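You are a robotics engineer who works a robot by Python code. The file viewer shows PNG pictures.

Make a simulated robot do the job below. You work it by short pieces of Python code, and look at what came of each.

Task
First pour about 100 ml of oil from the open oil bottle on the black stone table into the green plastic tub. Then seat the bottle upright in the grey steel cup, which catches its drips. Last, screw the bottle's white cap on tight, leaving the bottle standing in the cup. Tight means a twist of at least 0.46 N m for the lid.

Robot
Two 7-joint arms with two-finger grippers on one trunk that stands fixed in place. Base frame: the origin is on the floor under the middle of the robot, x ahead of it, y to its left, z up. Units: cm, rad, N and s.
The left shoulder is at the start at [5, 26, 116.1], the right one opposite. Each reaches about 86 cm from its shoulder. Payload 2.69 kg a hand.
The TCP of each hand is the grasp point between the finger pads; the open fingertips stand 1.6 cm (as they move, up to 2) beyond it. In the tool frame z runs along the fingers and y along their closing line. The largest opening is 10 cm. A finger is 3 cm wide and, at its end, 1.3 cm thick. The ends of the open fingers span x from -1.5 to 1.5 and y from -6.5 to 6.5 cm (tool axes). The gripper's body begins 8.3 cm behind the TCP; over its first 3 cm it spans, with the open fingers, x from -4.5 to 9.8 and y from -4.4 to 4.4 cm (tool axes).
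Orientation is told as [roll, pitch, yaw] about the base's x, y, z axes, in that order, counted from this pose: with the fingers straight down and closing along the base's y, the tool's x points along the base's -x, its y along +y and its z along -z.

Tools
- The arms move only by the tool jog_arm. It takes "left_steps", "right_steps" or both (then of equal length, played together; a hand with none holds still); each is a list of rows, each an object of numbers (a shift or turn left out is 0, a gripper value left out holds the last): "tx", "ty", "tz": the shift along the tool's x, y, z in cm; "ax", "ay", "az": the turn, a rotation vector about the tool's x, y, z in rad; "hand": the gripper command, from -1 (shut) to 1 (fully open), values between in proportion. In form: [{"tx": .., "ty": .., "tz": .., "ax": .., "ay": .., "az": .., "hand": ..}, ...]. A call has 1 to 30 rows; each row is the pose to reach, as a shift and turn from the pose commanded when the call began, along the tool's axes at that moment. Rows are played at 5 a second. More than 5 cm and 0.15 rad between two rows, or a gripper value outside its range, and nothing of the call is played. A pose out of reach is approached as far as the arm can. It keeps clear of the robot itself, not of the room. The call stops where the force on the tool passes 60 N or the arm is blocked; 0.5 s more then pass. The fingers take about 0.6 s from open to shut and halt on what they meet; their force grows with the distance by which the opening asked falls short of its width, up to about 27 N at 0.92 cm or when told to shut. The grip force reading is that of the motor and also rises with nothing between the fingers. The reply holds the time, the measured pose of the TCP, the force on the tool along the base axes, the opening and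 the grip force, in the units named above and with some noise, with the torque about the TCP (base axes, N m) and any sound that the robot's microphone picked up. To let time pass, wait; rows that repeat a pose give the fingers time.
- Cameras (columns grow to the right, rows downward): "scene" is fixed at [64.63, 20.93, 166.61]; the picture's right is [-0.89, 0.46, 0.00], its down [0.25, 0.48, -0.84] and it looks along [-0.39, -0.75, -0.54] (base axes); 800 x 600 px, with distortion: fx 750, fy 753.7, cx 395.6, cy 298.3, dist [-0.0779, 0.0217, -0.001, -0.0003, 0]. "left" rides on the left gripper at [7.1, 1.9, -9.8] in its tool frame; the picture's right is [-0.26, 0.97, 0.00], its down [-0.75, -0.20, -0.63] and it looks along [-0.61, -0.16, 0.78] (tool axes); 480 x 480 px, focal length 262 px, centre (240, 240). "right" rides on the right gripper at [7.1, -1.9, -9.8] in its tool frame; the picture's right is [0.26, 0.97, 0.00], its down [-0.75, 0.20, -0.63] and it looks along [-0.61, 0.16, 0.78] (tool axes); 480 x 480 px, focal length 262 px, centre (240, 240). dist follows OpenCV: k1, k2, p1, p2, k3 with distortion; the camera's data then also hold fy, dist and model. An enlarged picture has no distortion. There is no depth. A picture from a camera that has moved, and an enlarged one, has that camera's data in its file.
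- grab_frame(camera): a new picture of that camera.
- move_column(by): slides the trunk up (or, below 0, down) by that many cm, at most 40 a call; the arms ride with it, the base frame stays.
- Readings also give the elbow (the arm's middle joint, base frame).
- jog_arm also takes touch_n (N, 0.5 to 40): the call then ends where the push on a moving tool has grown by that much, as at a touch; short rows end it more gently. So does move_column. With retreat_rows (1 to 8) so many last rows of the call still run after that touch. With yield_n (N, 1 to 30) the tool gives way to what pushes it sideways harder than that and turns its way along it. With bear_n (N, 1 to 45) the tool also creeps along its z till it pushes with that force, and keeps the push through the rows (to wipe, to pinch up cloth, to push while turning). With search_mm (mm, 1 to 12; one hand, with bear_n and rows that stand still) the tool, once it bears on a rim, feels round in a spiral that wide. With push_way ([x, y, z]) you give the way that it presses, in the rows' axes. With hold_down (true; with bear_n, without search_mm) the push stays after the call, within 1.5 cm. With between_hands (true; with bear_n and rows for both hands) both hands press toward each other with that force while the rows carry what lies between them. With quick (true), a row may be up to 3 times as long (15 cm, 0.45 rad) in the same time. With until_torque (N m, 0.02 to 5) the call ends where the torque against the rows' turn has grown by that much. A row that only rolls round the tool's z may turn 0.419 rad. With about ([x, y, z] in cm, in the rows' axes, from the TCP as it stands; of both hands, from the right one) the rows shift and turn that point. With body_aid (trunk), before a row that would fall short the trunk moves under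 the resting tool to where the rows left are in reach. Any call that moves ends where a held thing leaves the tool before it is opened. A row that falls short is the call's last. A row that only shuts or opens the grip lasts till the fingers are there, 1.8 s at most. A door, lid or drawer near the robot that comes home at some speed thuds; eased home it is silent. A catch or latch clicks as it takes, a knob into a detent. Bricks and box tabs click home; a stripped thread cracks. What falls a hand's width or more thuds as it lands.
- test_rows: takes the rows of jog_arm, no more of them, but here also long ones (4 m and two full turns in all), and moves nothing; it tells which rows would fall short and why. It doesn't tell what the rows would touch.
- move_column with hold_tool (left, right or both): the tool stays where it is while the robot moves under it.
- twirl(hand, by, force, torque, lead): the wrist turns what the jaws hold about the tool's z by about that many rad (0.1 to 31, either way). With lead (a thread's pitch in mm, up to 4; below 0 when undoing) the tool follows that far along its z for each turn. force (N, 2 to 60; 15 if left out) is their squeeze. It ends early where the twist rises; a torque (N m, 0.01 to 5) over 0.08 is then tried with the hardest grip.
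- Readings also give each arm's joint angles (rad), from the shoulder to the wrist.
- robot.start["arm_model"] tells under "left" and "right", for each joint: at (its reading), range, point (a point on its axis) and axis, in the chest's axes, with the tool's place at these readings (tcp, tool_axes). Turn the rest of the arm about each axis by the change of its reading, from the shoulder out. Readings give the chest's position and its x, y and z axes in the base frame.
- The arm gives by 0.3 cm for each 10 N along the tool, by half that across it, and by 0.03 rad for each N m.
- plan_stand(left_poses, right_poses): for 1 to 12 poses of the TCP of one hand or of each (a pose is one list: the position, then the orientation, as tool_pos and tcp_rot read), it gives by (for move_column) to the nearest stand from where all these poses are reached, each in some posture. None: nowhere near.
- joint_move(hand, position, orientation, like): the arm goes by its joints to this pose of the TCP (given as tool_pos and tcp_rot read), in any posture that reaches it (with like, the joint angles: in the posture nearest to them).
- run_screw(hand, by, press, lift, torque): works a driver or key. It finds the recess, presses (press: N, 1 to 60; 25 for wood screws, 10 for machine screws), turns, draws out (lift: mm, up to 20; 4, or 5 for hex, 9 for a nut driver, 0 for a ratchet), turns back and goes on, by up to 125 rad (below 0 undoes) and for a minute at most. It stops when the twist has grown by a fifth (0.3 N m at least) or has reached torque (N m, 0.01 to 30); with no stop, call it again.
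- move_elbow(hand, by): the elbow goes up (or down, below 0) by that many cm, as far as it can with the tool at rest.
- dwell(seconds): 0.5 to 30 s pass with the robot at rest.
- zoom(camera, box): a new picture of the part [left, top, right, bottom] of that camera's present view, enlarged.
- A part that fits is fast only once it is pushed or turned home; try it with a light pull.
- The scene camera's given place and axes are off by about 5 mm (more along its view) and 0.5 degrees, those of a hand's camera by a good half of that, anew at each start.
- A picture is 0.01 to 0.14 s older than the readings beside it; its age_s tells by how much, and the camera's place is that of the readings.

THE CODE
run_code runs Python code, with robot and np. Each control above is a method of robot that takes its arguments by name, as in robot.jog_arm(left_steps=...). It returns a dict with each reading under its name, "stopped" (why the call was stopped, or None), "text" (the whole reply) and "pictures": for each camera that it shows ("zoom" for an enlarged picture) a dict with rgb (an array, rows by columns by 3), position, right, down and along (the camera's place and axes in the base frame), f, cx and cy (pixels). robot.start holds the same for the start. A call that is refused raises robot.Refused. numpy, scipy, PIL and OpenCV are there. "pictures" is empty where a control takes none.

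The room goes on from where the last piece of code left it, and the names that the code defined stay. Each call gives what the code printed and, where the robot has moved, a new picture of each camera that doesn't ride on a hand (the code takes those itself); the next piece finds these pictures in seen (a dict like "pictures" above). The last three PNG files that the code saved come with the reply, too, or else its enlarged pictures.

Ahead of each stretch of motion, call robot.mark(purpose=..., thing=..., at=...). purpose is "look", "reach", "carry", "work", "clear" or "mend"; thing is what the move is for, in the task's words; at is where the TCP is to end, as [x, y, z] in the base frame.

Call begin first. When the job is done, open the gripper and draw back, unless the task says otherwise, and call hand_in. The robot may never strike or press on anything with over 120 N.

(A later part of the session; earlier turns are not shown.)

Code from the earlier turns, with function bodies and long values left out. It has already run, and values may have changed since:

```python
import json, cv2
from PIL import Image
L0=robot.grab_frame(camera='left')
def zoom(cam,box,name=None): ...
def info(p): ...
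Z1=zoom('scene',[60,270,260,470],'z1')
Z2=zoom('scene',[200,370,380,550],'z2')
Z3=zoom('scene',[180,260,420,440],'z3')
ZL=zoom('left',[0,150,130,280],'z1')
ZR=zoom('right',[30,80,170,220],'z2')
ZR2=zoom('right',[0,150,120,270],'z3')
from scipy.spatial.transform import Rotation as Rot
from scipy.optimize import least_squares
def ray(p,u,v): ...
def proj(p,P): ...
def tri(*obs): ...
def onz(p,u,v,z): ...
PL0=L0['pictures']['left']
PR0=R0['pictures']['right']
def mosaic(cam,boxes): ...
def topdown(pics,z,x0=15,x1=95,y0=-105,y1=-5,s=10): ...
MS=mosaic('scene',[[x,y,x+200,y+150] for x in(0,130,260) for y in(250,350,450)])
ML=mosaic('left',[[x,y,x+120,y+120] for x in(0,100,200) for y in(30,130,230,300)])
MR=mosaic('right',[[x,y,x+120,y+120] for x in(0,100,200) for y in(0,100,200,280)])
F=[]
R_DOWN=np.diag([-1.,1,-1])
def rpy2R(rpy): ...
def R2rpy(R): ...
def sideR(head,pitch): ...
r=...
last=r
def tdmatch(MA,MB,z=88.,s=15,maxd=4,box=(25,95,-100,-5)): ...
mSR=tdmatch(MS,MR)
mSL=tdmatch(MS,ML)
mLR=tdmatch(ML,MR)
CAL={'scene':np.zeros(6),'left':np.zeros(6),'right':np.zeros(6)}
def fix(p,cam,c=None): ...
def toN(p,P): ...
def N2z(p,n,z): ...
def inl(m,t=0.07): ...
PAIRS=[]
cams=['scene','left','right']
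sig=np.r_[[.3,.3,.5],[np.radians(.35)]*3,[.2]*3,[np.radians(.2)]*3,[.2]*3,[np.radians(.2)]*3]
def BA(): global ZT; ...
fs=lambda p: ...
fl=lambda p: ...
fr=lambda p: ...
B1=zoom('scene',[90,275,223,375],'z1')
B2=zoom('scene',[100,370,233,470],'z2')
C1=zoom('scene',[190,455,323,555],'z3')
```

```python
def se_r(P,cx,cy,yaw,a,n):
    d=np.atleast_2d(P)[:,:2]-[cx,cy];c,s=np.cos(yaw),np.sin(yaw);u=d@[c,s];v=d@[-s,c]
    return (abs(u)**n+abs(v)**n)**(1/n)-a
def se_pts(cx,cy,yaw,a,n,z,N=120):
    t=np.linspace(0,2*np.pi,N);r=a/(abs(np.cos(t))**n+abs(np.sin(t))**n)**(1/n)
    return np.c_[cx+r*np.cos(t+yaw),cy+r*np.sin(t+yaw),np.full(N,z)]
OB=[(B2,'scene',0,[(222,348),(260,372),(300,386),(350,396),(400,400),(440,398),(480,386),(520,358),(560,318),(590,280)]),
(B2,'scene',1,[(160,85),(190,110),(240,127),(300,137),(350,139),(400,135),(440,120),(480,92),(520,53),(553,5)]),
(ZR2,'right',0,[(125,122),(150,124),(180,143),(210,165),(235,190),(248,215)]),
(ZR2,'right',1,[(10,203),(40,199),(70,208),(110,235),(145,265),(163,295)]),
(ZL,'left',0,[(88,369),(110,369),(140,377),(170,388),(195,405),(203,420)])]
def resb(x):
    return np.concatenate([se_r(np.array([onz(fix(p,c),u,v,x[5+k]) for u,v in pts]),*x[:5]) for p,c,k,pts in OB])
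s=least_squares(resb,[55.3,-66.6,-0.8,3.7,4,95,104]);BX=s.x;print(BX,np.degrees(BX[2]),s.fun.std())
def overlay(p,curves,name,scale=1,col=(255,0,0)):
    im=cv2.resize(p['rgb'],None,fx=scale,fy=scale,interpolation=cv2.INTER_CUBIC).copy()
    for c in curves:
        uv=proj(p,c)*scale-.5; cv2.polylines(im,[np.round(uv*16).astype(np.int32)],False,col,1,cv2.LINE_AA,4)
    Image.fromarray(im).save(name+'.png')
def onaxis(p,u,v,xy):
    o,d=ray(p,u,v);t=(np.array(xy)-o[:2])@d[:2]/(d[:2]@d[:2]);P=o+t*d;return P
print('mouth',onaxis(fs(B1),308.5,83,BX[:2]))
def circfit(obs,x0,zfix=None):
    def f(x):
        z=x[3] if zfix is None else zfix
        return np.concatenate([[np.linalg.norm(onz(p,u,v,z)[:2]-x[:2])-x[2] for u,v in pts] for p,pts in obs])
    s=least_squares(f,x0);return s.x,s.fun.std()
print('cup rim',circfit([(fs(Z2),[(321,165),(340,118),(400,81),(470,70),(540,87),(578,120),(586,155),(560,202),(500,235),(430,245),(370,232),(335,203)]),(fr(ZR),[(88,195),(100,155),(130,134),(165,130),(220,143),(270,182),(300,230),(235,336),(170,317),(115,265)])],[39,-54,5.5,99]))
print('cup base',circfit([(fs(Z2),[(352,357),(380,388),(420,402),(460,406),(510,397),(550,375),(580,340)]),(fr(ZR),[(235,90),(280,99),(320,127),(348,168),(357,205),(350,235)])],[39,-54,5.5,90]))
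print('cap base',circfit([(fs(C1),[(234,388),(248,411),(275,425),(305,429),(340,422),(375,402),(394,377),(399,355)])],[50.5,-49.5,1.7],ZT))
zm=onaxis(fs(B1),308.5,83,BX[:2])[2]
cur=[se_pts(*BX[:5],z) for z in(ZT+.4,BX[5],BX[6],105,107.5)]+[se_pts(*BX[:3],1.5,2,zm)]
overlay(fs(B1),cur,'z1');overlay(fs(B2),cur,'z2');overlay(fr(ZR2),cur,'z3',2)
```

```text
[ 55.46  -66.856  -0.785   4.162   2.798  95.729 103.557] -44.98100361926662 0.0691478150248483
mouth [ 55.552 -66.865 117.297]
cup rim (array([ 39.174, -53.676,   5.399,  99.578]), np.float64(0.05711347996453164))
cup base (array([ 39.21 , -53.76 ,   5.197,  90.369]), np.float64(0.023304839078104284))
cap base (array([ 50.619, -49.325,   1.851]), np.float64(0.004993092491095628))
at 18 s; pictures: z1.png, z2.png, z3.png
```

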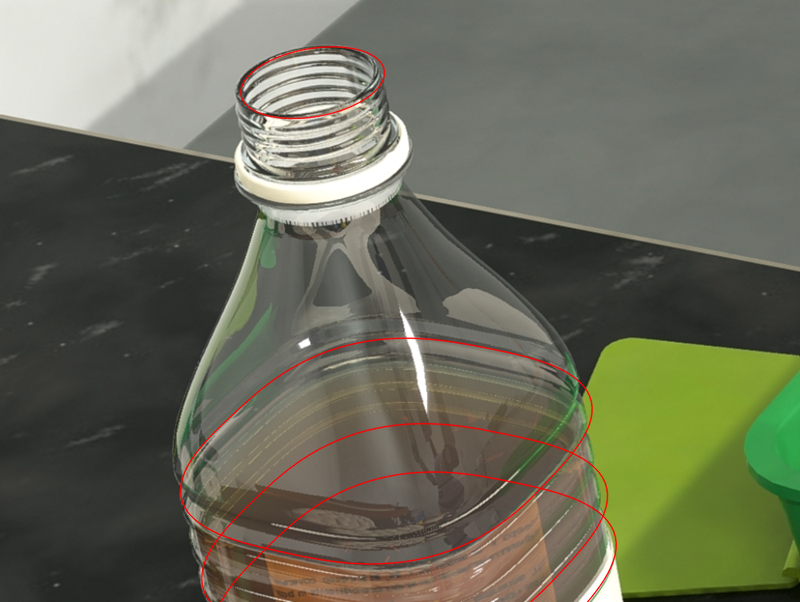

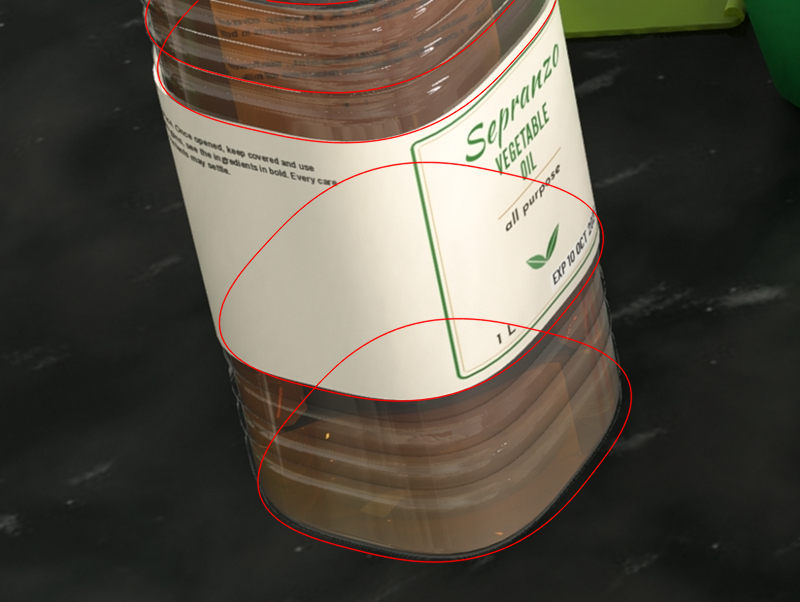

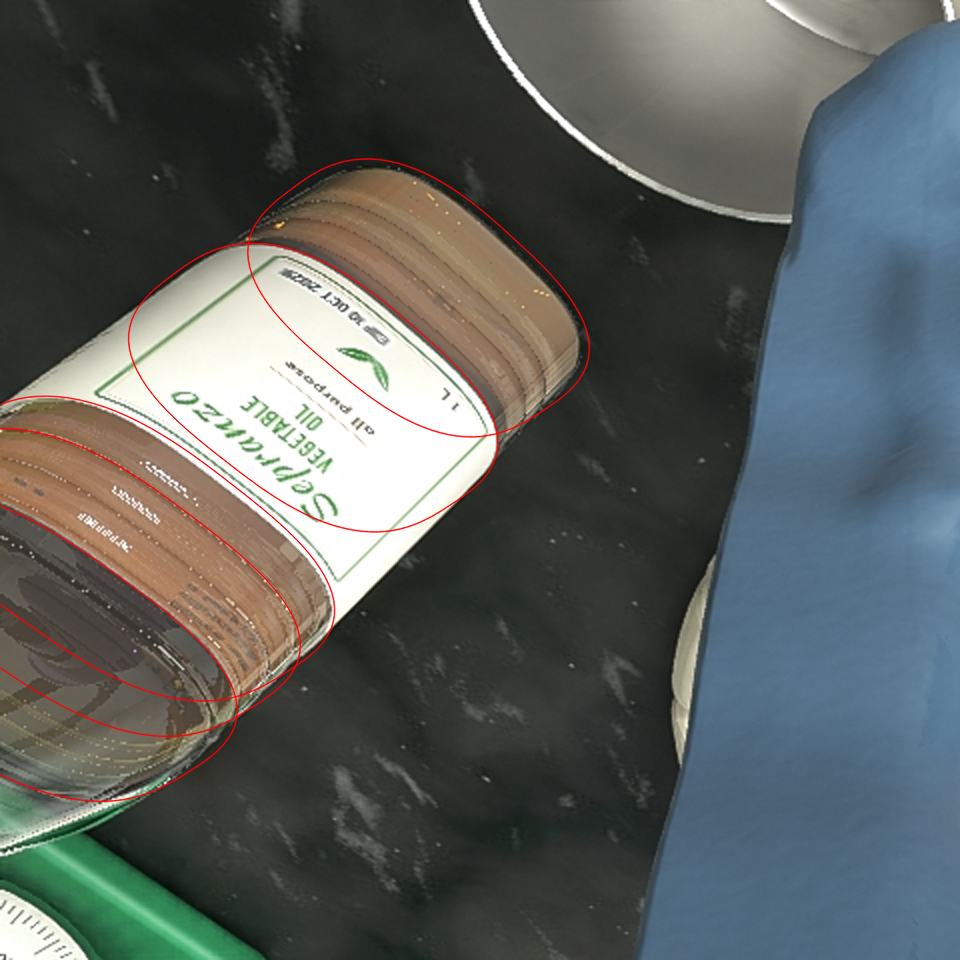

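```python
TR=zoom('right',[0,0,130,130]);Image.fromarray(TR['rgb']).resize((960,960),Image.LANCZOS).save('z1.png')
H1=zoom('scene',[420,0,700,270],'z2')
H2=zoom('scene',[480,0,800,480],'z3')
AM=robot.start['arm_model']
def FK(q,side='right',chest=(-0.04,0.03,116.02)):
    m=AM[side];R=np.eye(3);t=np.zeros(3);pts=[]
    for i in range(7):
        p=np.array(m['point'][i]);a=np.array(m['axis'][i]);a=a/np.linalg.norm(a)
        pts.append(R@p+t+chest)
        Ri=Rot.from_rotvec(a*(q[i]-m['at'][i])).as_matrix();t=t+R@(p-Ri@p);R=R@Ri
    return R@np.array(m['tcp'])+t+chest,R@np.array(m['tool_axes']).T,np.array(pts)
LIM=np.array(AM['right']['range'])
def IK(P,R,q0,side='right',chest=(-0.04,0.03,116.02),w=0.02):
    q0=np.clip(q0,LIM[:,0]+.011,LIM[:,1]-.011)
    def f(q):
        p,r,_=FK(q,side,chest);return np.r_[p-P,20*Rot.from_matrix(r@R.T).as_rotvec(),w*(q-q0)]
    s=least_squares(f,q0,bounds=(LIM[:,0]+.01,LIM[:,1]-.01));return s.x,np.linalg.norm(s.fun[:6])
q0=np.array(last['right_joint angles']);print(FK(q0)[:2])
RG=sideR(-45,25);PG=np.array([55.5,-66.85,104.])
rng=np.random.default_rng(0)
for i in range(14):
    q,e=IK(PG-12*RG[:,2],RG,rng.uniform(LIM[:,0],LIM[:,1]) if i else q0)
    if e<.1: print(q,'elbow',FK(q)[2][3],'dist',np.abs(q-q0).max().round(2))
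```

```text
(array([ 22.79 , -29.996, 136.243]), array([[-1.   ,  0.001, -0.001],
       [ 0.001,  1.   ,  0.001],
       [ 0.001,  0.001, -1.   ]]))
[ 0.63   0.133  0.617  2.098  2.852  1.512 -0.136] elbow [ 25.448 -31.505  90.669] dist 3.27
[-0.047  2.131 -0.265  2.097 -2.543  1.006  1.933] elbow [  7.69  -54.202 133.007] dist 4.42
[ 0.12   1.09   0.251  2.098 -2.852  1.512  0.924] elbow [  8.653 -55.462 101.541] dist 3.41
[ 0.12   1.09   0.251  2.098 -2.852  1.512  0.924] elbow [  8.652 -55.461 101.54 ] dist 3.41
[ 0.477  0.376  0.481  2.098 -0.137 -1.575 -2.992] elbow [ 20.473 -38.959  89.873] dist 3.59
[ 0.097  1.131  0.246  2.098  0.31  -1.5   -2.176] elbow [  8.207 -56.041 102.669] dist 3.51
[ 2.044 -0.353  1.973  2.097  2.631  0.736 -1.699] elbow [ 33.458 -16.304 129.712] dist 3.04
[-0.252  2.556 -0.391  2.098  0.526 -0.756 -0.704] elbow [ 13.504 -44.849 141.781] dist 2.77
[-0.37   1.465  0.488  2.098 -2.681  1.363  1.301] elbow [  5.681 -58.885 113.001] dist 3.79
at 18 s; pictures: z1.png, z2.png, z3.png
```

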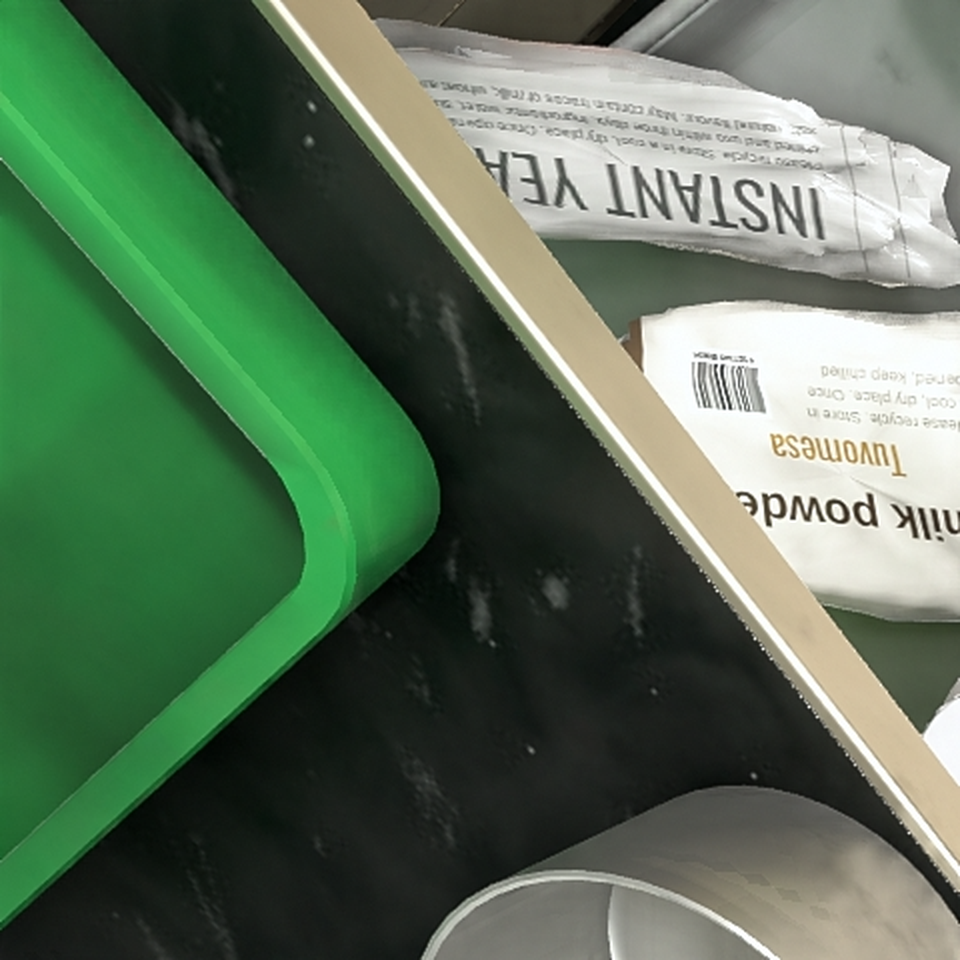

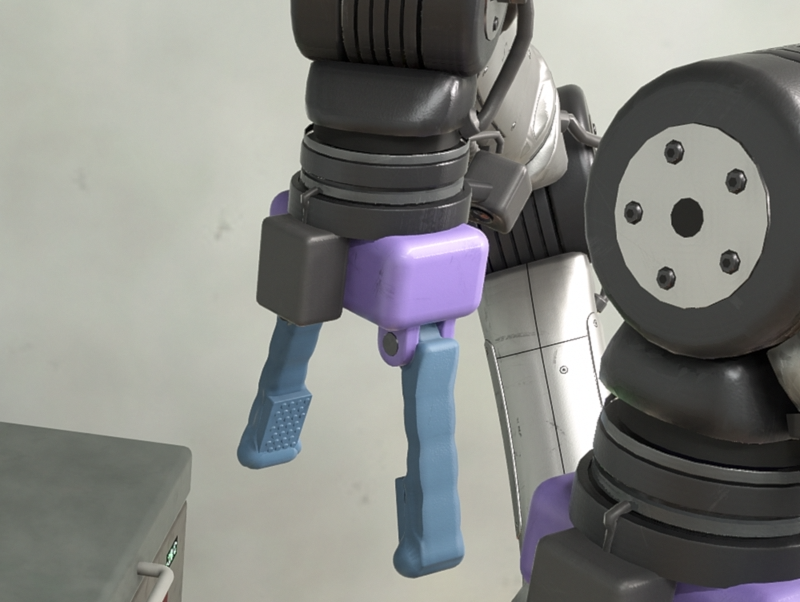

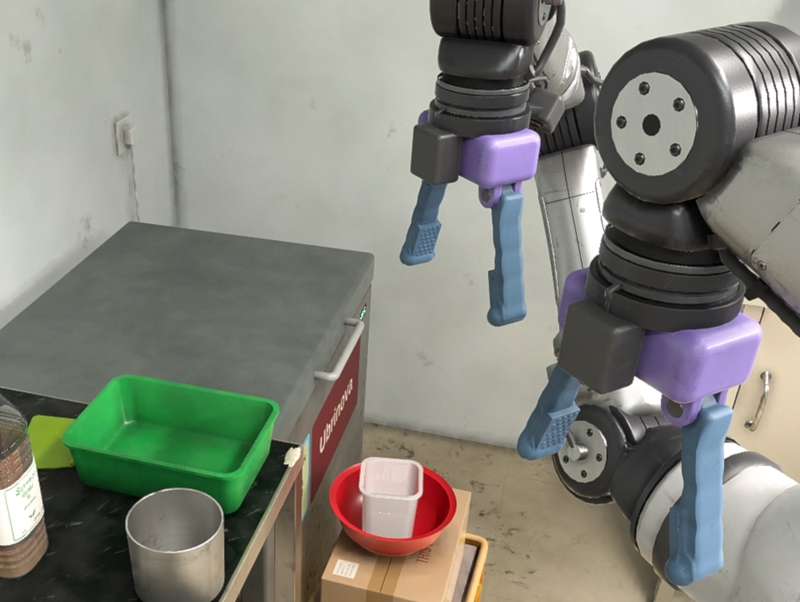

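```python
def rr(P,cx,cy,yaw,a,b,r):
    d=np.atleast_2d(P)[:,:2]-[cx,cy];c,s=np.cos(yaw),np.sin(yaw);q=np.c_[abs(d@[c,s])-a+r,abs(d@[-s,c])-b+r]
    return np.linalg.norm(np.maximum(q,0),axis=1)+np.minimum(q.max(1),0)-r
ob=[(fs(Z3),[(116,300),(200,197),(250,143),(290,129),(400,147),(550,173),(670,194),(703,220),(680,265),(620,371),(600,399),(560,409),(400,377),(250,346),(135,322)]),(fr(TR),[(0,46),(75,132),(150,220),(170,255),(172,290),(160,315),(80,388),(10,450)])]
s=least_squares(lambda x:np.concatenate([rr(np.array([onz(p,u,v,x[6]) for u,v in pts]),*x[:6]) for p,pts in ob]),[33,-72,-.8,13,9,2,98]);TUB=s.x;print(TUB,np.degrees(TUB[2]),s.fun.std())
F1=zoom('scene',[475,125,615,265],'z1')
F2=zoom('right',[10,140,250,380]);F3=zoom('right',[260,190,480,410])
Image.fromarray(np.hstack([F2['rgb'],F3['rgb']])).resize((1600,800),Image.LANCZOS).save('z2.png')
F4=zoom('scene',[570,280,790,480],'z3')
```

```text
[ 31.447 -74.001  -0.784  12.53    9.014   2.517  97.525] -44.897510458887474 0.05283935406124554
at 18 s; pictures: z1.png, z2.png, z3.png
```

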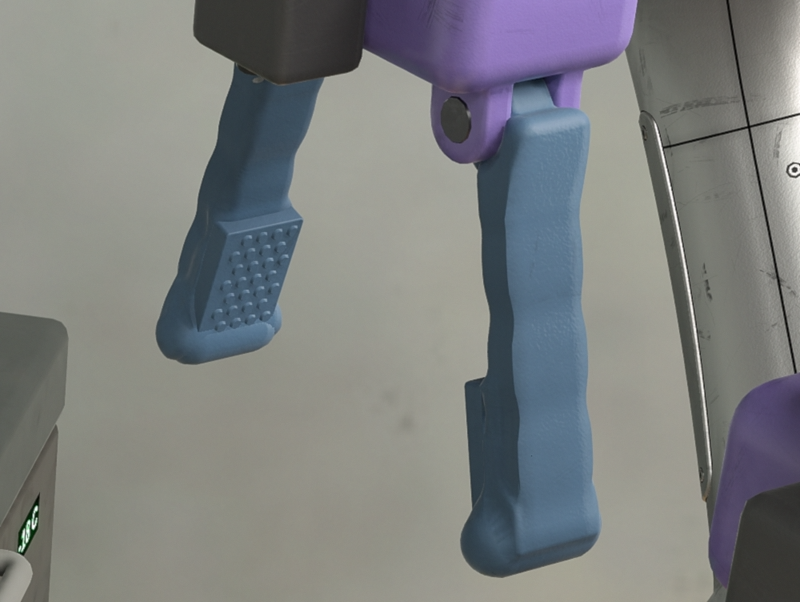

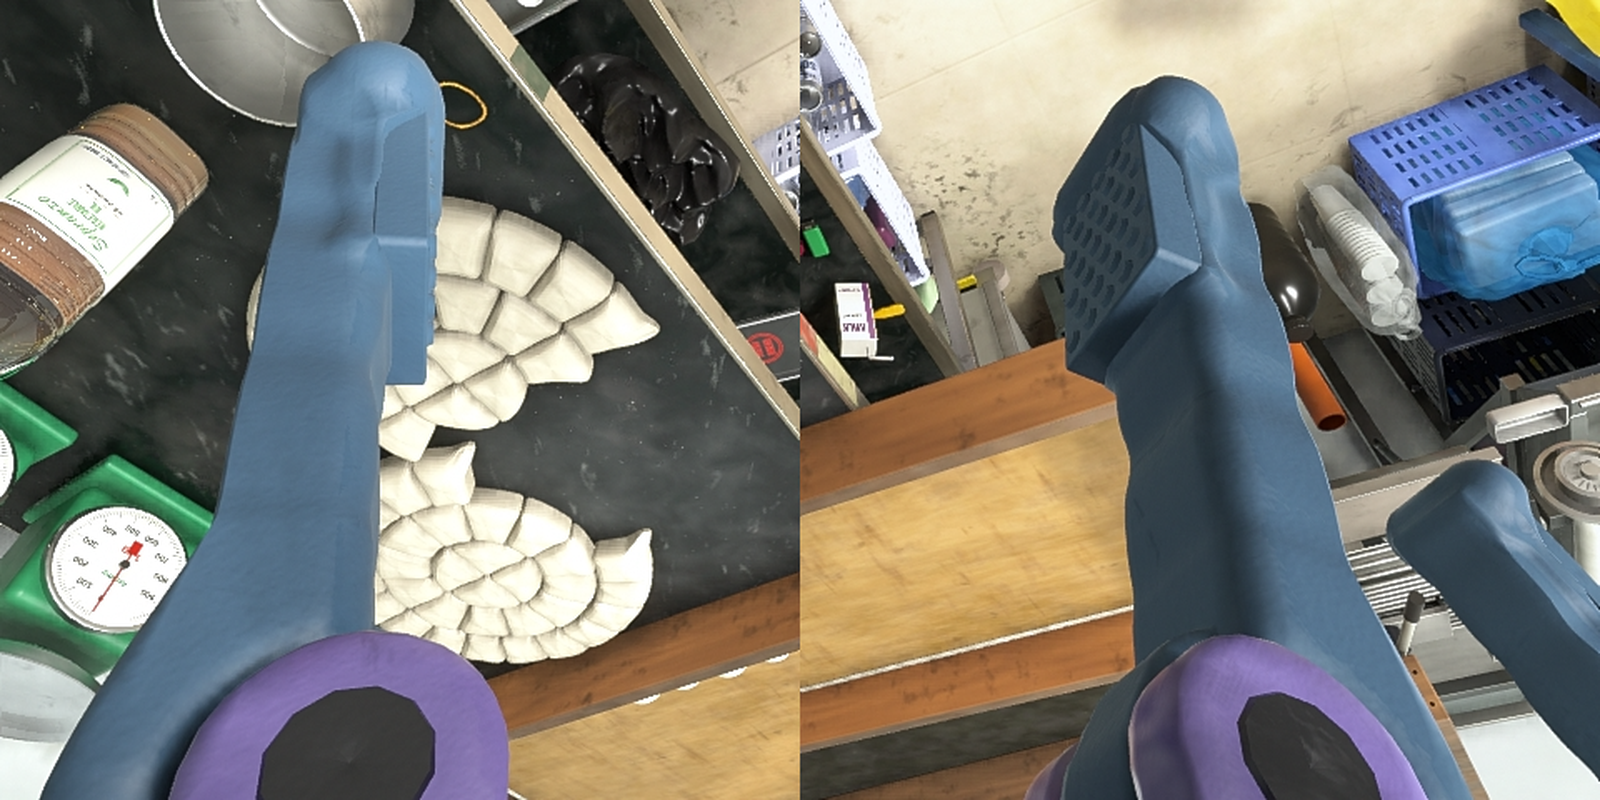

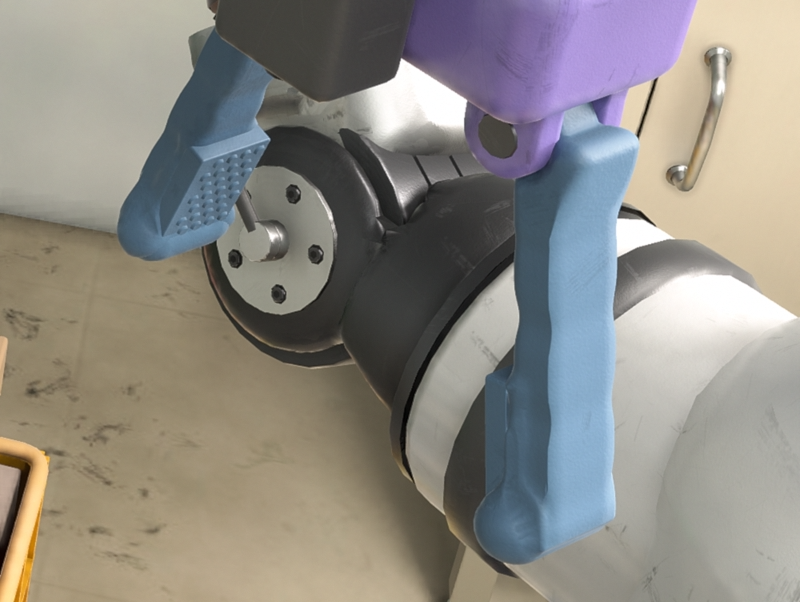

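```python
Pt=np.array(last['right_tool_pos']);Rt=rpy2R(last['right_tcp_rot'])
k=480/800
for n,a,b in(('prox+x',(303,220),(428,240)),('prox-x',(226,234),(426,384)),('dist+x',(273,318),(430,113))):
    X,e=tri((fs(F1),*a),(fr(F2),b[0]*k,b[1]*k));print(n,Rt.T@(X-Pt),e)
def ontool(p,u,v,ax,val,P=None,R=None):
    P=Pt if P is None else P;R=Rt if R is None else R
    o,d=ray(p,u,v);o=R.T@(o-P);d=R.T@d;return o+d*(val-o[ax])/d[ax]
for n,uv,x in(('prox-x',(226,234),-1.15),('prox+x',(303,220),1.15),('dist-x',(198,331),-1.15),('dist+x',(273,318),1.15),('pivot',(457,120),-1.7),('tip',(485,540),-1.4)): print(n,ontool(fs(F1),*uv,0,x))
for n,uv,x in(('prox+x',(357,252),1.15),('prox-x',(267,368),-1.15),('dist+x',(340,125),1.15),('pivot',(495,765),1.7)): print(n,ontool(fr(F3),uv[0]*k,uv[1]*k,0,x))
print('pivot',ontool(fr(F2),347*k,760*k,0,1.7))
```

```text
prox+x [ 1.292 -4.193 -2.124] [0.0, 0.0]
prox-x [-0.814 -4.185 -2.166] [0.02, 0.02]
dist+x [ 1.273 -4.942  0.61 ] [0.02, 0.02]
prox-x [-1.15  -3.76  -2.411]
prox+x [ 1.15  -4.005 -2.219]
dist-x [-1.15  -4.505  0.271]
dist+x [ 1.15  -4.756  0.521]
pivot [-1.7    4.175 -7.927]
tip [-1.4    6.325  0.44 ]
prox+x [ 1.15   4.597 -2.044]
prox-x [-1.15   4.735 -1.841]
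dist+x [1.15  5.443 0.731]
pivot [ 1.7    2.983 -7.645]
pivot [ 1.7   -3.068 -7.617]
at 18 s; pictures: none, as the robot has not moved
```

```python
e1=np.array([.7071,-.7071,0]);e2=np.array([.7071,.7071,0]);ez=np.array([0,0,1.])
RG=sideR(-45,20);PG=np.array([55.5,-66.85,102.7])
Rz=lambda a:Rot.from_rotvec([0,0,a]).as_matrix()
def IKe(P,R,q0,ch,elz):
    def f(q):
        p,r,pts=FK(q,'right',ch);return np.r_[p-P,20*Rot.from_matrix(r@R.T).as_rotvec(),.01*(pts[3][2]-elz),.002*(q-q0)]
    s=least_squares(f,np.clip(q0,LIM[:,0]+.02,LIM[:,1]-.02),bounds=(LIM[:,0]+.01,LIM[:,1]-.01));return s.x,np.linalg.norm(s.fun[:6])
seq=[('view',[44,-55.4,117],sideR(-45,20)),('pre',PG-10*RG[:,2],RG),('grasp',PG,RG),('pour',[47.7,-68.3,102],RG@Rz(1.4)),('over',[39.2,-53.7,114],RG),('seat',[39.2,-53.7,103],RG),('over2',[39.2,-53.7,114],sideR(-20,20)),('seat2',[39.2,-53.7,103],sideR(-20,20)),('back2',np.array([39.2,-53.7,103])-8*sideR(-20,20)[:,2],sideR(-20,20)),('seat3',[39.2,-53.7,103],sideR(0,20)),('back3',np.array([39.2,-53.7,103])-8*sideR(0,20)[:,2],sideR(0,20)),('cap',[50.6,-49.3,92],sideR(0,90)),('screw',[39.2,-53.7,119],sideR(0,90))]
for dz in(0,10):
  for de in(-8,8):
    ch=(-.04,.03,116.02+dz);q=np.array([-.1,1.8,0,2.1,.5,-1.2,-1.5]);print('trunk',dz,'elbow',de)
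    for n,P,R in seq:
        q,e=IKe(np.array(P),R,q,ch,ch[2]+de);print('  ',n,q,round(e,2),FK(q,'right',ch)[2][3])
```

```text
trunk 0 elbow -8
   view [ 2.924  1.707 -2.556  2.273  0.502 -1.595 -1.951] 0.0 [  5.852 -58.814 112.345]
   pre [ 2.496  1.635 -2.556  2.066  0.284 -1.255 -1.657] 0.0 [  5.685 -58.974 114.215]
   grasp [ 0.379  1.304 -0.35   1.682  0.207 -1.052 -1.866] 0.0 [ 10.167 -57.626 108.031]
   pour [-0.537  1.286  0.525  1.884  0.207 -1.01  -0.462] 0.0 [  2.203 -57.929 108.015]
   over [-0.477  1.272  0.828  2.461  0.432 -1.655 -1.98 ] 0.0 [  2.343 -57.942 108.022]
   seat [-0.817  1.223  0.684  2.454  0.088 -1.456 -1.698] 0.0 [ -1.303 -57.431 108.019]
   over2 [-1.002  1.064  1.39   2.408  0.831 -1.035 -2.367] 0.0 [ -6.901 -55.775 108.019]
   seat2 [-1.139  0.977  1.062  2.401  0.358 -0.758 -2.102] 0.0 [-10.081 -54.304 108.019]
   back2 [-1.087  0.676  1.24   2.503  0.86  -0.723 -2.626] 2.62 [-16.478 -48.096 104.024]
   seat3 [-1.142  0.905  1.143  2.245  1.174 -0.452 -2.992] 0.31 [-11.928 -53.051 107.391]
   back3 [-1.142  0.667  1.314  2.433  1.222 -0.632 -2.992] 2.68 [-17.321 -47.908 105.28 ]
   cap [-1.142  2.041  0.847  1.446  1.811 -1.268 -2.902] 0.0 [ 20.336 -54.702 121.598]
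   screw [-0.39   1.868  0.835  1.517  1.848 -1.997 -2.958] 0.0 [ 10.422 -57.084 125.775]
trunk 0 elbow 8
   view [ 0.503  1.839 -0.34   2.273  0.645 -1.38  -1.621] 0.0 [  2.71  -57.969 124.021]
   pre [-0.049  1.832 -0.216  2.066  0.35  -1.153 -1.326] 0.0 [  7.311 -57.963 124.019]
   grasp [ 2.26   1.378 -2.556  1.682  0.304 -0.953 -1.425] 0.0 [ 11.733 -58.149 119.443]
   pour [ 0.092  1.842 -0.54   1.884  0.208 -0.893  0.195] 0.0 [  5.946 -58.037 124.007]
   over [ 0.806  1.917 -0.715  2.461  0.58  -1.394 -1.518] 0.0 [ -1.194 -57.452 124.024]
   seat [ 0.412  1.863 -0.808  2.454  0.179 -1.383 -1.162] 0.0 [  2.98  -57.988 124.019]
   over2 [ 1.133  2.162 -1.097  2.408  0.668 -0.665 -1.852] 0.0 [ -9.988 -54.353 124.023]
   seat2 [ 0.978  2.062 -1.41   2.401 -0.082 -0.679 -1.285] 0.0 [ -6.337 -55.994 124.018]
   back2 [ 1.487  2.367 -1.684  2.503  0.436 -0.442 -1.976] 2.62 [-17.176 -50.472 117.653]
   seat3 [ 1.057  2.136 -1.496  2.235 -0.773 -0.146 -0.763] 0.0 [ -8.886 -54.912 124.003]
   back3 [ 1.225  2.426 -1.592  2.346  0.13   0.082 -1.717] 0.0 [-17.257 -49.12  123.989]
   cap [-1.018  2.106  0.637  1.446  1.921 -1.181 -2.93 ] 0.0 [ 21.017 -53.738 124.029]
   screw [-0.39   1.869  0.834  1.517  1.849 -1.997 -2.958] 0.0 [ 10.423 -57.082 125.779]
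trunk 10 elbow -8
   view [ 2.576  1.78  -2.556  2.308  0.246 -1.455 -1.748] 0.0 [  3.273 -58.482 120.259]
   pre [-0.159  1.338 -0.093  1.987  0.008 -1.192 -1.563] 0.0 [  5.696 -58.042 118.025]
   grasp [ 0.523  1.305 -0.794  1.575  0.017 -0.943 -1.513] 0.0 [ 11.201 -57.434 118.014]
   pour [ 2.029  1.573 -2.556  1.769 -0.05  -0.925  0.221] 0.0 [  6.615 -58.973 124.98 ]
   over [ 2.336  1.917 -2.427  2.461  0.121 -1.469 -1.725] 0.0 [ -1.196 -57.453 118.023]
   seat [ 1.938  1.67  -2.556  2.319 -0.161 -1.419 -1.185] 0.0 [  3.542 -58.919 123.691]
   over2 [ 2.008  2.163 -2.045  2.408  0.409 -0.777 -2.134] 0.0 [ -9.99  -54.353 118.022]
   seat2 [ 1.997  2.115 -2.443  2.271 -0.212 -0.643 -1.665] 0.0 [ -8.96  -54.871 118.018]
   back2 [ 1.86   2.411 -2.301  2.492 -0.113 -0.573 -1.881] 0.0 [-17.258 -49.109 118.021]
   seat3 [ 1.957  2.188 -2.31   2.117  0.72  -0.134 -2.689] 0.0 [-11.106 -53.739 118.032]
   back3 [ 1.855  2.475 -2.126  2.25  -1.445  0.245 -0.571] 0.0 [-18.634 -47.706 118.025]
   cap [ 1.022  1.103 -1.188  1.363 -1.782  1.41   0.23 ] 0.0 [ 19.457 -54.589 118.029]
   screw [ 1.394  1.458 -0.968  1.693 -1.537  1.997  0.236] 0.0 [ 10.428 -58.575 126.2  ]
trunk 10 elbow 8
   view [ 0.265  1.837 -0.478  2.308  0.351 -1.322 -1.313] 0.0 [  4.634 -58.047 134.021]
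   pre [ 2.116  1.502 -2.556  1.987  0.071 -1.181 -1.25 ] 0.0 [  8.715 -58.816 126.35 ]
   grasp [ 1.933  1.253 -2.556  1.575  0.106 -0.918 -1.028] 0.0 [ 16.165 -56.977 128.485]
   pour [-0.69   1.953 -0.169  1.769 -0.03  -0.941  0.715] 0.0 [ 14.119 -56.715 134.013]
   over [ 0.476  1.87  -0.827  2.461  0.212 -1.379 -1.197] 0.0 [  2.36  -57.941 134.029]
   seat [-0.603  1.926 -0.238  2.319 -0.037 -1.464 -0.731] 0.0 [ 12.828 -57.07  134.017]
   over2 [ 1.002  2.077 -1.39   2.408 -0.017 -0.667 -1.337] 0.0 [ -6.888 -55.778 134.028]
   seat2 [ 0.345  1.879 -1.211  2.271 -0.569 -0.915 -0.786] 0.0 [  2.838 -57.98  134.014]
   back2 [ 0.956  2.086 -1.818  2.492 -0.659 -0.843 -0.939] 0.0 [ -7.218 -55.646 134.024]
   seat3 [ 0.653  1.937 -1.5    2.117 -1.231 -0.536 -0.361] 0.0 [ -0.969 -57.497 134.017]
   back3 [ 1.088  2.217 -1.87   2.25  -1.609 -0.37  -0.15 ] 0.0 [-11.563 -53.466 134.022]
   cap [ 1.897  0.953 -2.556  1.363 -1.17   0.936  0.181] 0.0 [ 24.463 -52.225 130.849]
   screw [ 2.825  1.412 -2.556  1.693 -1.384  1.812  0.215] 0.0 [  8.504 -58.383 131.486]
at 18 s; pictures: none, as the robot has not moved
```

```python
ch=(-.04,.03,116.02)
PV=np.array([44,-55.35,114.]);RV=sideR(-45,20)
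for de in(14,20):
    q=np.array([.1,2.2,-.3,2.27,.7,-1.1,-1.2]);print(de)
    for n,P,R in [('view',PV,RV)]+seq[1:8]:
        q,e=IKe(np.array(P),R,q,ch,ch[2]+de);print('  ',n,q,round(e,2),FK(q,'right',ch)[2][3])
qv,e=IKe(PV,RV,np.array([.1,2.2,-.3,2.27,.7,-1.1,-1.2]),ch,134)
print(qv,e)
for t in np.linspace(0,1,11):
    p,R,pts=FK(q0+(qv-q0)*t);print(round(t,1),p,'wrist',pts[5],'z',R[:,2])
```

```text
14
   view [ 0.27   2.028 -0.326  2.296  0.598 -1.244 -1.355] 0.0 [  3.051 -55.859 130.021]
   pre [-0.181  2.042 -0.228  2.066  0.373 -1.074 -1.095] 0.0 [  9.511 -55.573 130.019]
   grasp [-0.605  2.166 -0.064  1.682  0.343 -0.814 -0.901] 0.0 [ 17.074 -53.362 130.019]
   pour [-0.215  2.059 -0.438  1.884  0.175 -0.845  0.516] 0.0 [  9.878 -55.516 130.017]
   over [ 0.525  2.08  -0.538  2.461  0.603 -1.28  -1.344] 0.0 [ -1.164 -55.286 130.024]
   seat [ 0.037  2.038 -0.546  2.454  0.204 -1.34  -0.934] 0.0 [  6.16  -55.897 130.019]
   over2 [ 0.85   2.266 -0.954  2.408  0.492 -0.552 -1.553] 0.0 [ -9.22  -52.35  130.023]
   seat2 [ 0.554  2.129 -1.136  2.401 -0.271 -0.719 -0.936] 0.0 [ -2.702 -54.925 130.017]
20
   view [ 0.139  2.238 -0.322  2.296  0.615 -1.114 -1.153] 0.0 [  4.091 -52.281 136.02 ]
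   pre [-0.303  2.3   -0.295  2.066  0.372 -0.973 -0.797] 0.0 [ 13.22  -50.968 136.018]
   grasp [-0.721  2.556 -0.356  1.682  0.276 -0.685 -0.324] 0.0 [ 24.275 -44.794 135.141]
   pour [-0.496  2.4   -0.504  1.884  0.083 -0.794  1.049] 0.0 [ 17.764 -48.979 136.012]
   over [ 0.34   2.271 -0.471  2.461  0.605 -1.153 -1.148] 0.0 [ -0.216 -51.778 136.025]
   seat [-0.199  2.278 -0.458  2.454  0.219 -1.281 -0.652] 0.0 [ 10.825 -51.635 136.018]
   over2 [ 0.6    2.401 -0.866  2.408  0.191 -0.475 -1.119] 0.0 [ -7.142 -49.347 136.023]
   seat2 [ 0.154  2.271 -0.928  2.401 -0.446 -0.819 -0.558] 0.0 [  3.065 -52.23  136.016]
[ 0.18   2.164 -0.317  2.296  0.612 -1.16  -1.226] 3.95193511039162e-08
0.0 [ 22.79  -29.996 136.243] wrist [ 22.814 -30.028 156.743] z [-0.001  0.001 -1.   ]
0.1 [ 27.31  -26.303 134.177] wrist [ 25.364 -31.894 153.804] z [ 0.095  0.272 -0.957]
0.2 [ 31.811 -23.239 133.476] wrist [ 27.556 -33.698 150.587] z [ 0.208  0.51  -0.835]
0.3 [ 36.508 -21.611 133.749] wrist [ 29.363 -35.399 147.132] z [ 0.349  0.672 -0.653]
0.4 [ 41.377 -22.024 134.291] wrist [ 30.761 -36.956 143.489] z [ 0.518  0.728 -0.449]
0.5 [ 46.079 -24.74  134.263] wrist [ 31.736 -38.335 139.712] z [ 0.7    0.663 -0.266]
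0.6 [ 49.987 -29.596 132.926] wrist [ 32.283 -39.506 135.862] z [ 0.864  0.483 -0.144]
0.7 [ 52.308 -36.013 129.883] wrist [ 32.405 -40.444 132.002] z [ 0.971  0.216 -0.104]
0.8 [ 52.302 -43.105 125.233] wrist [ 32.113 -41.132 128.195] z [ 0.985 -0.096 -0.145]
0.9 [ 49.519 -49.858 119.6  ] wrist [ 31.428 -41.56  124.509] z [ 0.882 -0.405 -0.24 ]
1.0 [ 44.   -55.35 114.  ] wrist [ 30.379 -41.724 121.004] z [ 0.664 -0.664 -0.342]
at 18 s; pictures: none, as the robot has not moved
```

```python
PV=np.array([43,-54.35,114.])
qv,e=IKe(PV,RV,qv,ch,134)
robot.mark(purpose='reach',thing='oil bottle',at=PG.tolist())
def show(r):
    global last;last=r
    print('t',r['clock'],'stop',r['stopped'],'pos',r['right_tool_pos'],'rot',r['right_tcp_rot'],'F',r['right_ft_force'],r.get('right_mean force'),'T',r['right_torque'],'w',r['right_gripper_width'],r['right_grasp_force'],'q',r['right_joint angles'],'elb',r['right_elbow'],'chest',r['chest position'][2])
r=robot.joint_move(hand='right',position=PV.tolist(),orientation=R2rpy(RV).tolist(),like=qv.tolist());show(r);print(r['text'][-300:])
def grab(cam='right',name=None,sc=2):
    p=robot.grab_frame(camera=cam)['pictures'][cam]
    if name: Image.fromarray(p['rgb']).resize((p['rgb'].shape[1]*sc,p['rgb'].shape[0]*sc),Image.LANCZOS).save(name+'.png')
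    return p
PR1=grab('right','z1')
```

```text
t 22.7 stop None pos [42.99, -54.32, 114.04] rot [0.015, 1.223, 2.367] F [0.3, 0.1, 0.0] None T [-0.02, 0.01, 0.0] w 10.02 0.1 q [0.206, 2.169, -0.325, 2.346, 0.618, -1.196, -1.218] elb [3.1, -54.11, 134.19] chest 116.02
per_width: 10.02
right_grasp_force: 0.1
right_joint angles: [0.206, 2.169, -0.325, 2.346, 0.618, -1.196, -1.218]
right_elbow: [3.1, -54.11, 134.19]
trunk travel left (down, up): [-21.9, 10.4]
chest position: [-0.03, 0.03, 116.02]
chest axes: [[1.0, 0.0, -0.0001], [0.0, 1.0, 0.0], [0.0001, 0.0, 1.0]]
at 23 s; pictures: scene, z1.png
```

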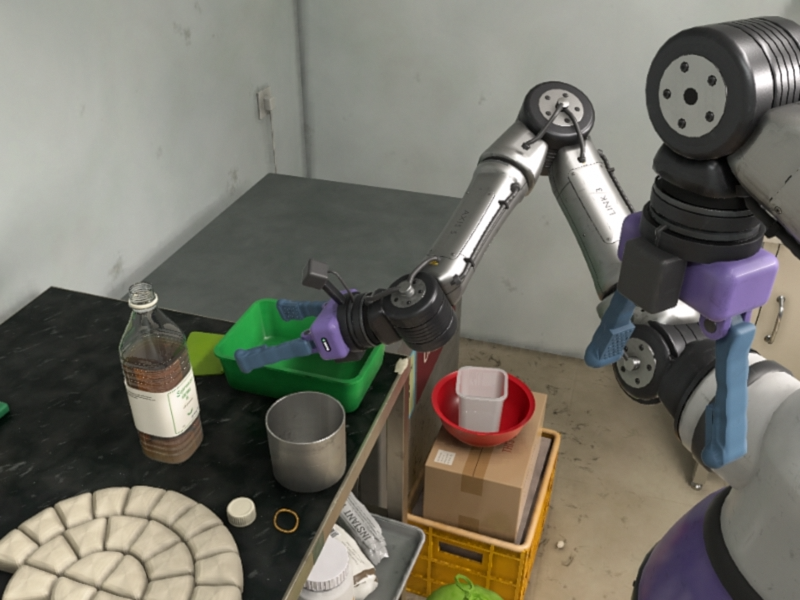

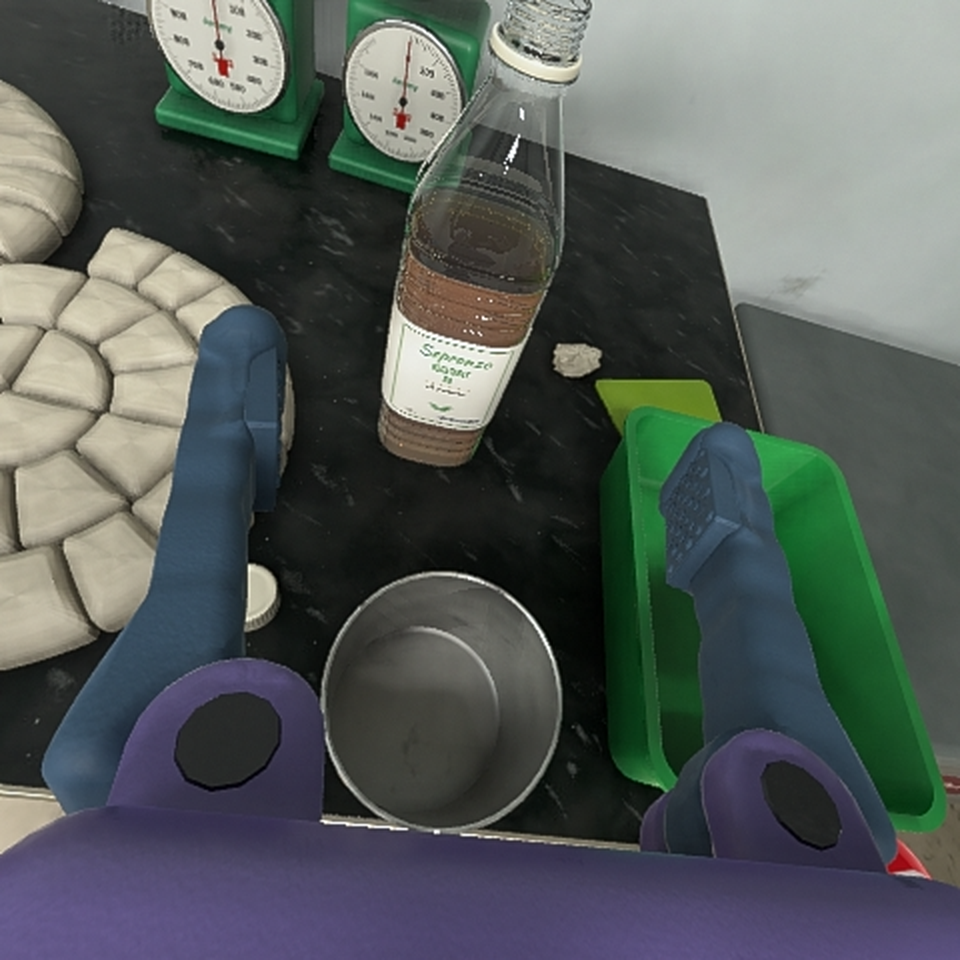

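```python
MR1=mosaic('right',[[x,y,x+160,y+160] for x in(0,110,220) for y in(30,150,270)])
def addpair(MA,ca,MB,cb,**k):
    m=tdmatch([fix(p,ca) for p in MA],[fix(p,cb) for p in MB],z=ZT,maxd=2,**k);n=len(m);m=inl(m);print(ca,cb,n,len(m),'mean shift',(m[:,3:5]-m[:,:2]).mean(0))
    PAIRS.append((MA[0],ca,toN(fix(MA[0],ca),m[:,:3]),MB[0],cb,toN(fix(MB[0],cb),m[:,3:])))
addpair(MS,'scene',MR1,'right');addpair(MR,'right',MR1,'right');addpair(ML,'left',MR1,'right')
BA()
def z2(cam,box,name,sc=2):
    p=zoom(cam,box);Image.fromarray(p['rgb']).resize((p['rgb'].shape[1]*sc,p['rgb'].shape[0]*sc),Image.LANCZOS).save(name+'.png');return p
V1=z2('right',[170,0,320,150],'z1');V2=z2('right',[160,100,300,240],'z2');V3=z2('right',[150,280,290,420],'z3')
```

```text
scene right 203 176 mean shift [ 0.143 -0.744]
right right 392 253 mean shift [ 0.168 -0.723]
left right 71 37 mean shift [ 0.134 -0.635]
scene [ 0.162 -0.925 -0.167] [0.592 0.22  0.01 ] +- [0.149 0.105 0.091] [0.034 0.076 0.023]
left [ 0.202 -0.011  0.573] [-0.061 -0.272  0.104] +- [0.048 0.062 0.131] [0.029 0.028 0.062]
right [-0.084  0.261 -0.229] [ 0.038 -0.041  0.18 ] +- [0.051 0.024 0.12 ] [0.029 0.015 0.058]
ZT 90.20418795898107 0.10776838453939884 rms 0.022469411344260223 prior 28.708415699184652
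at 23 s; pictures: z1.png, z2.png, z3.png
```

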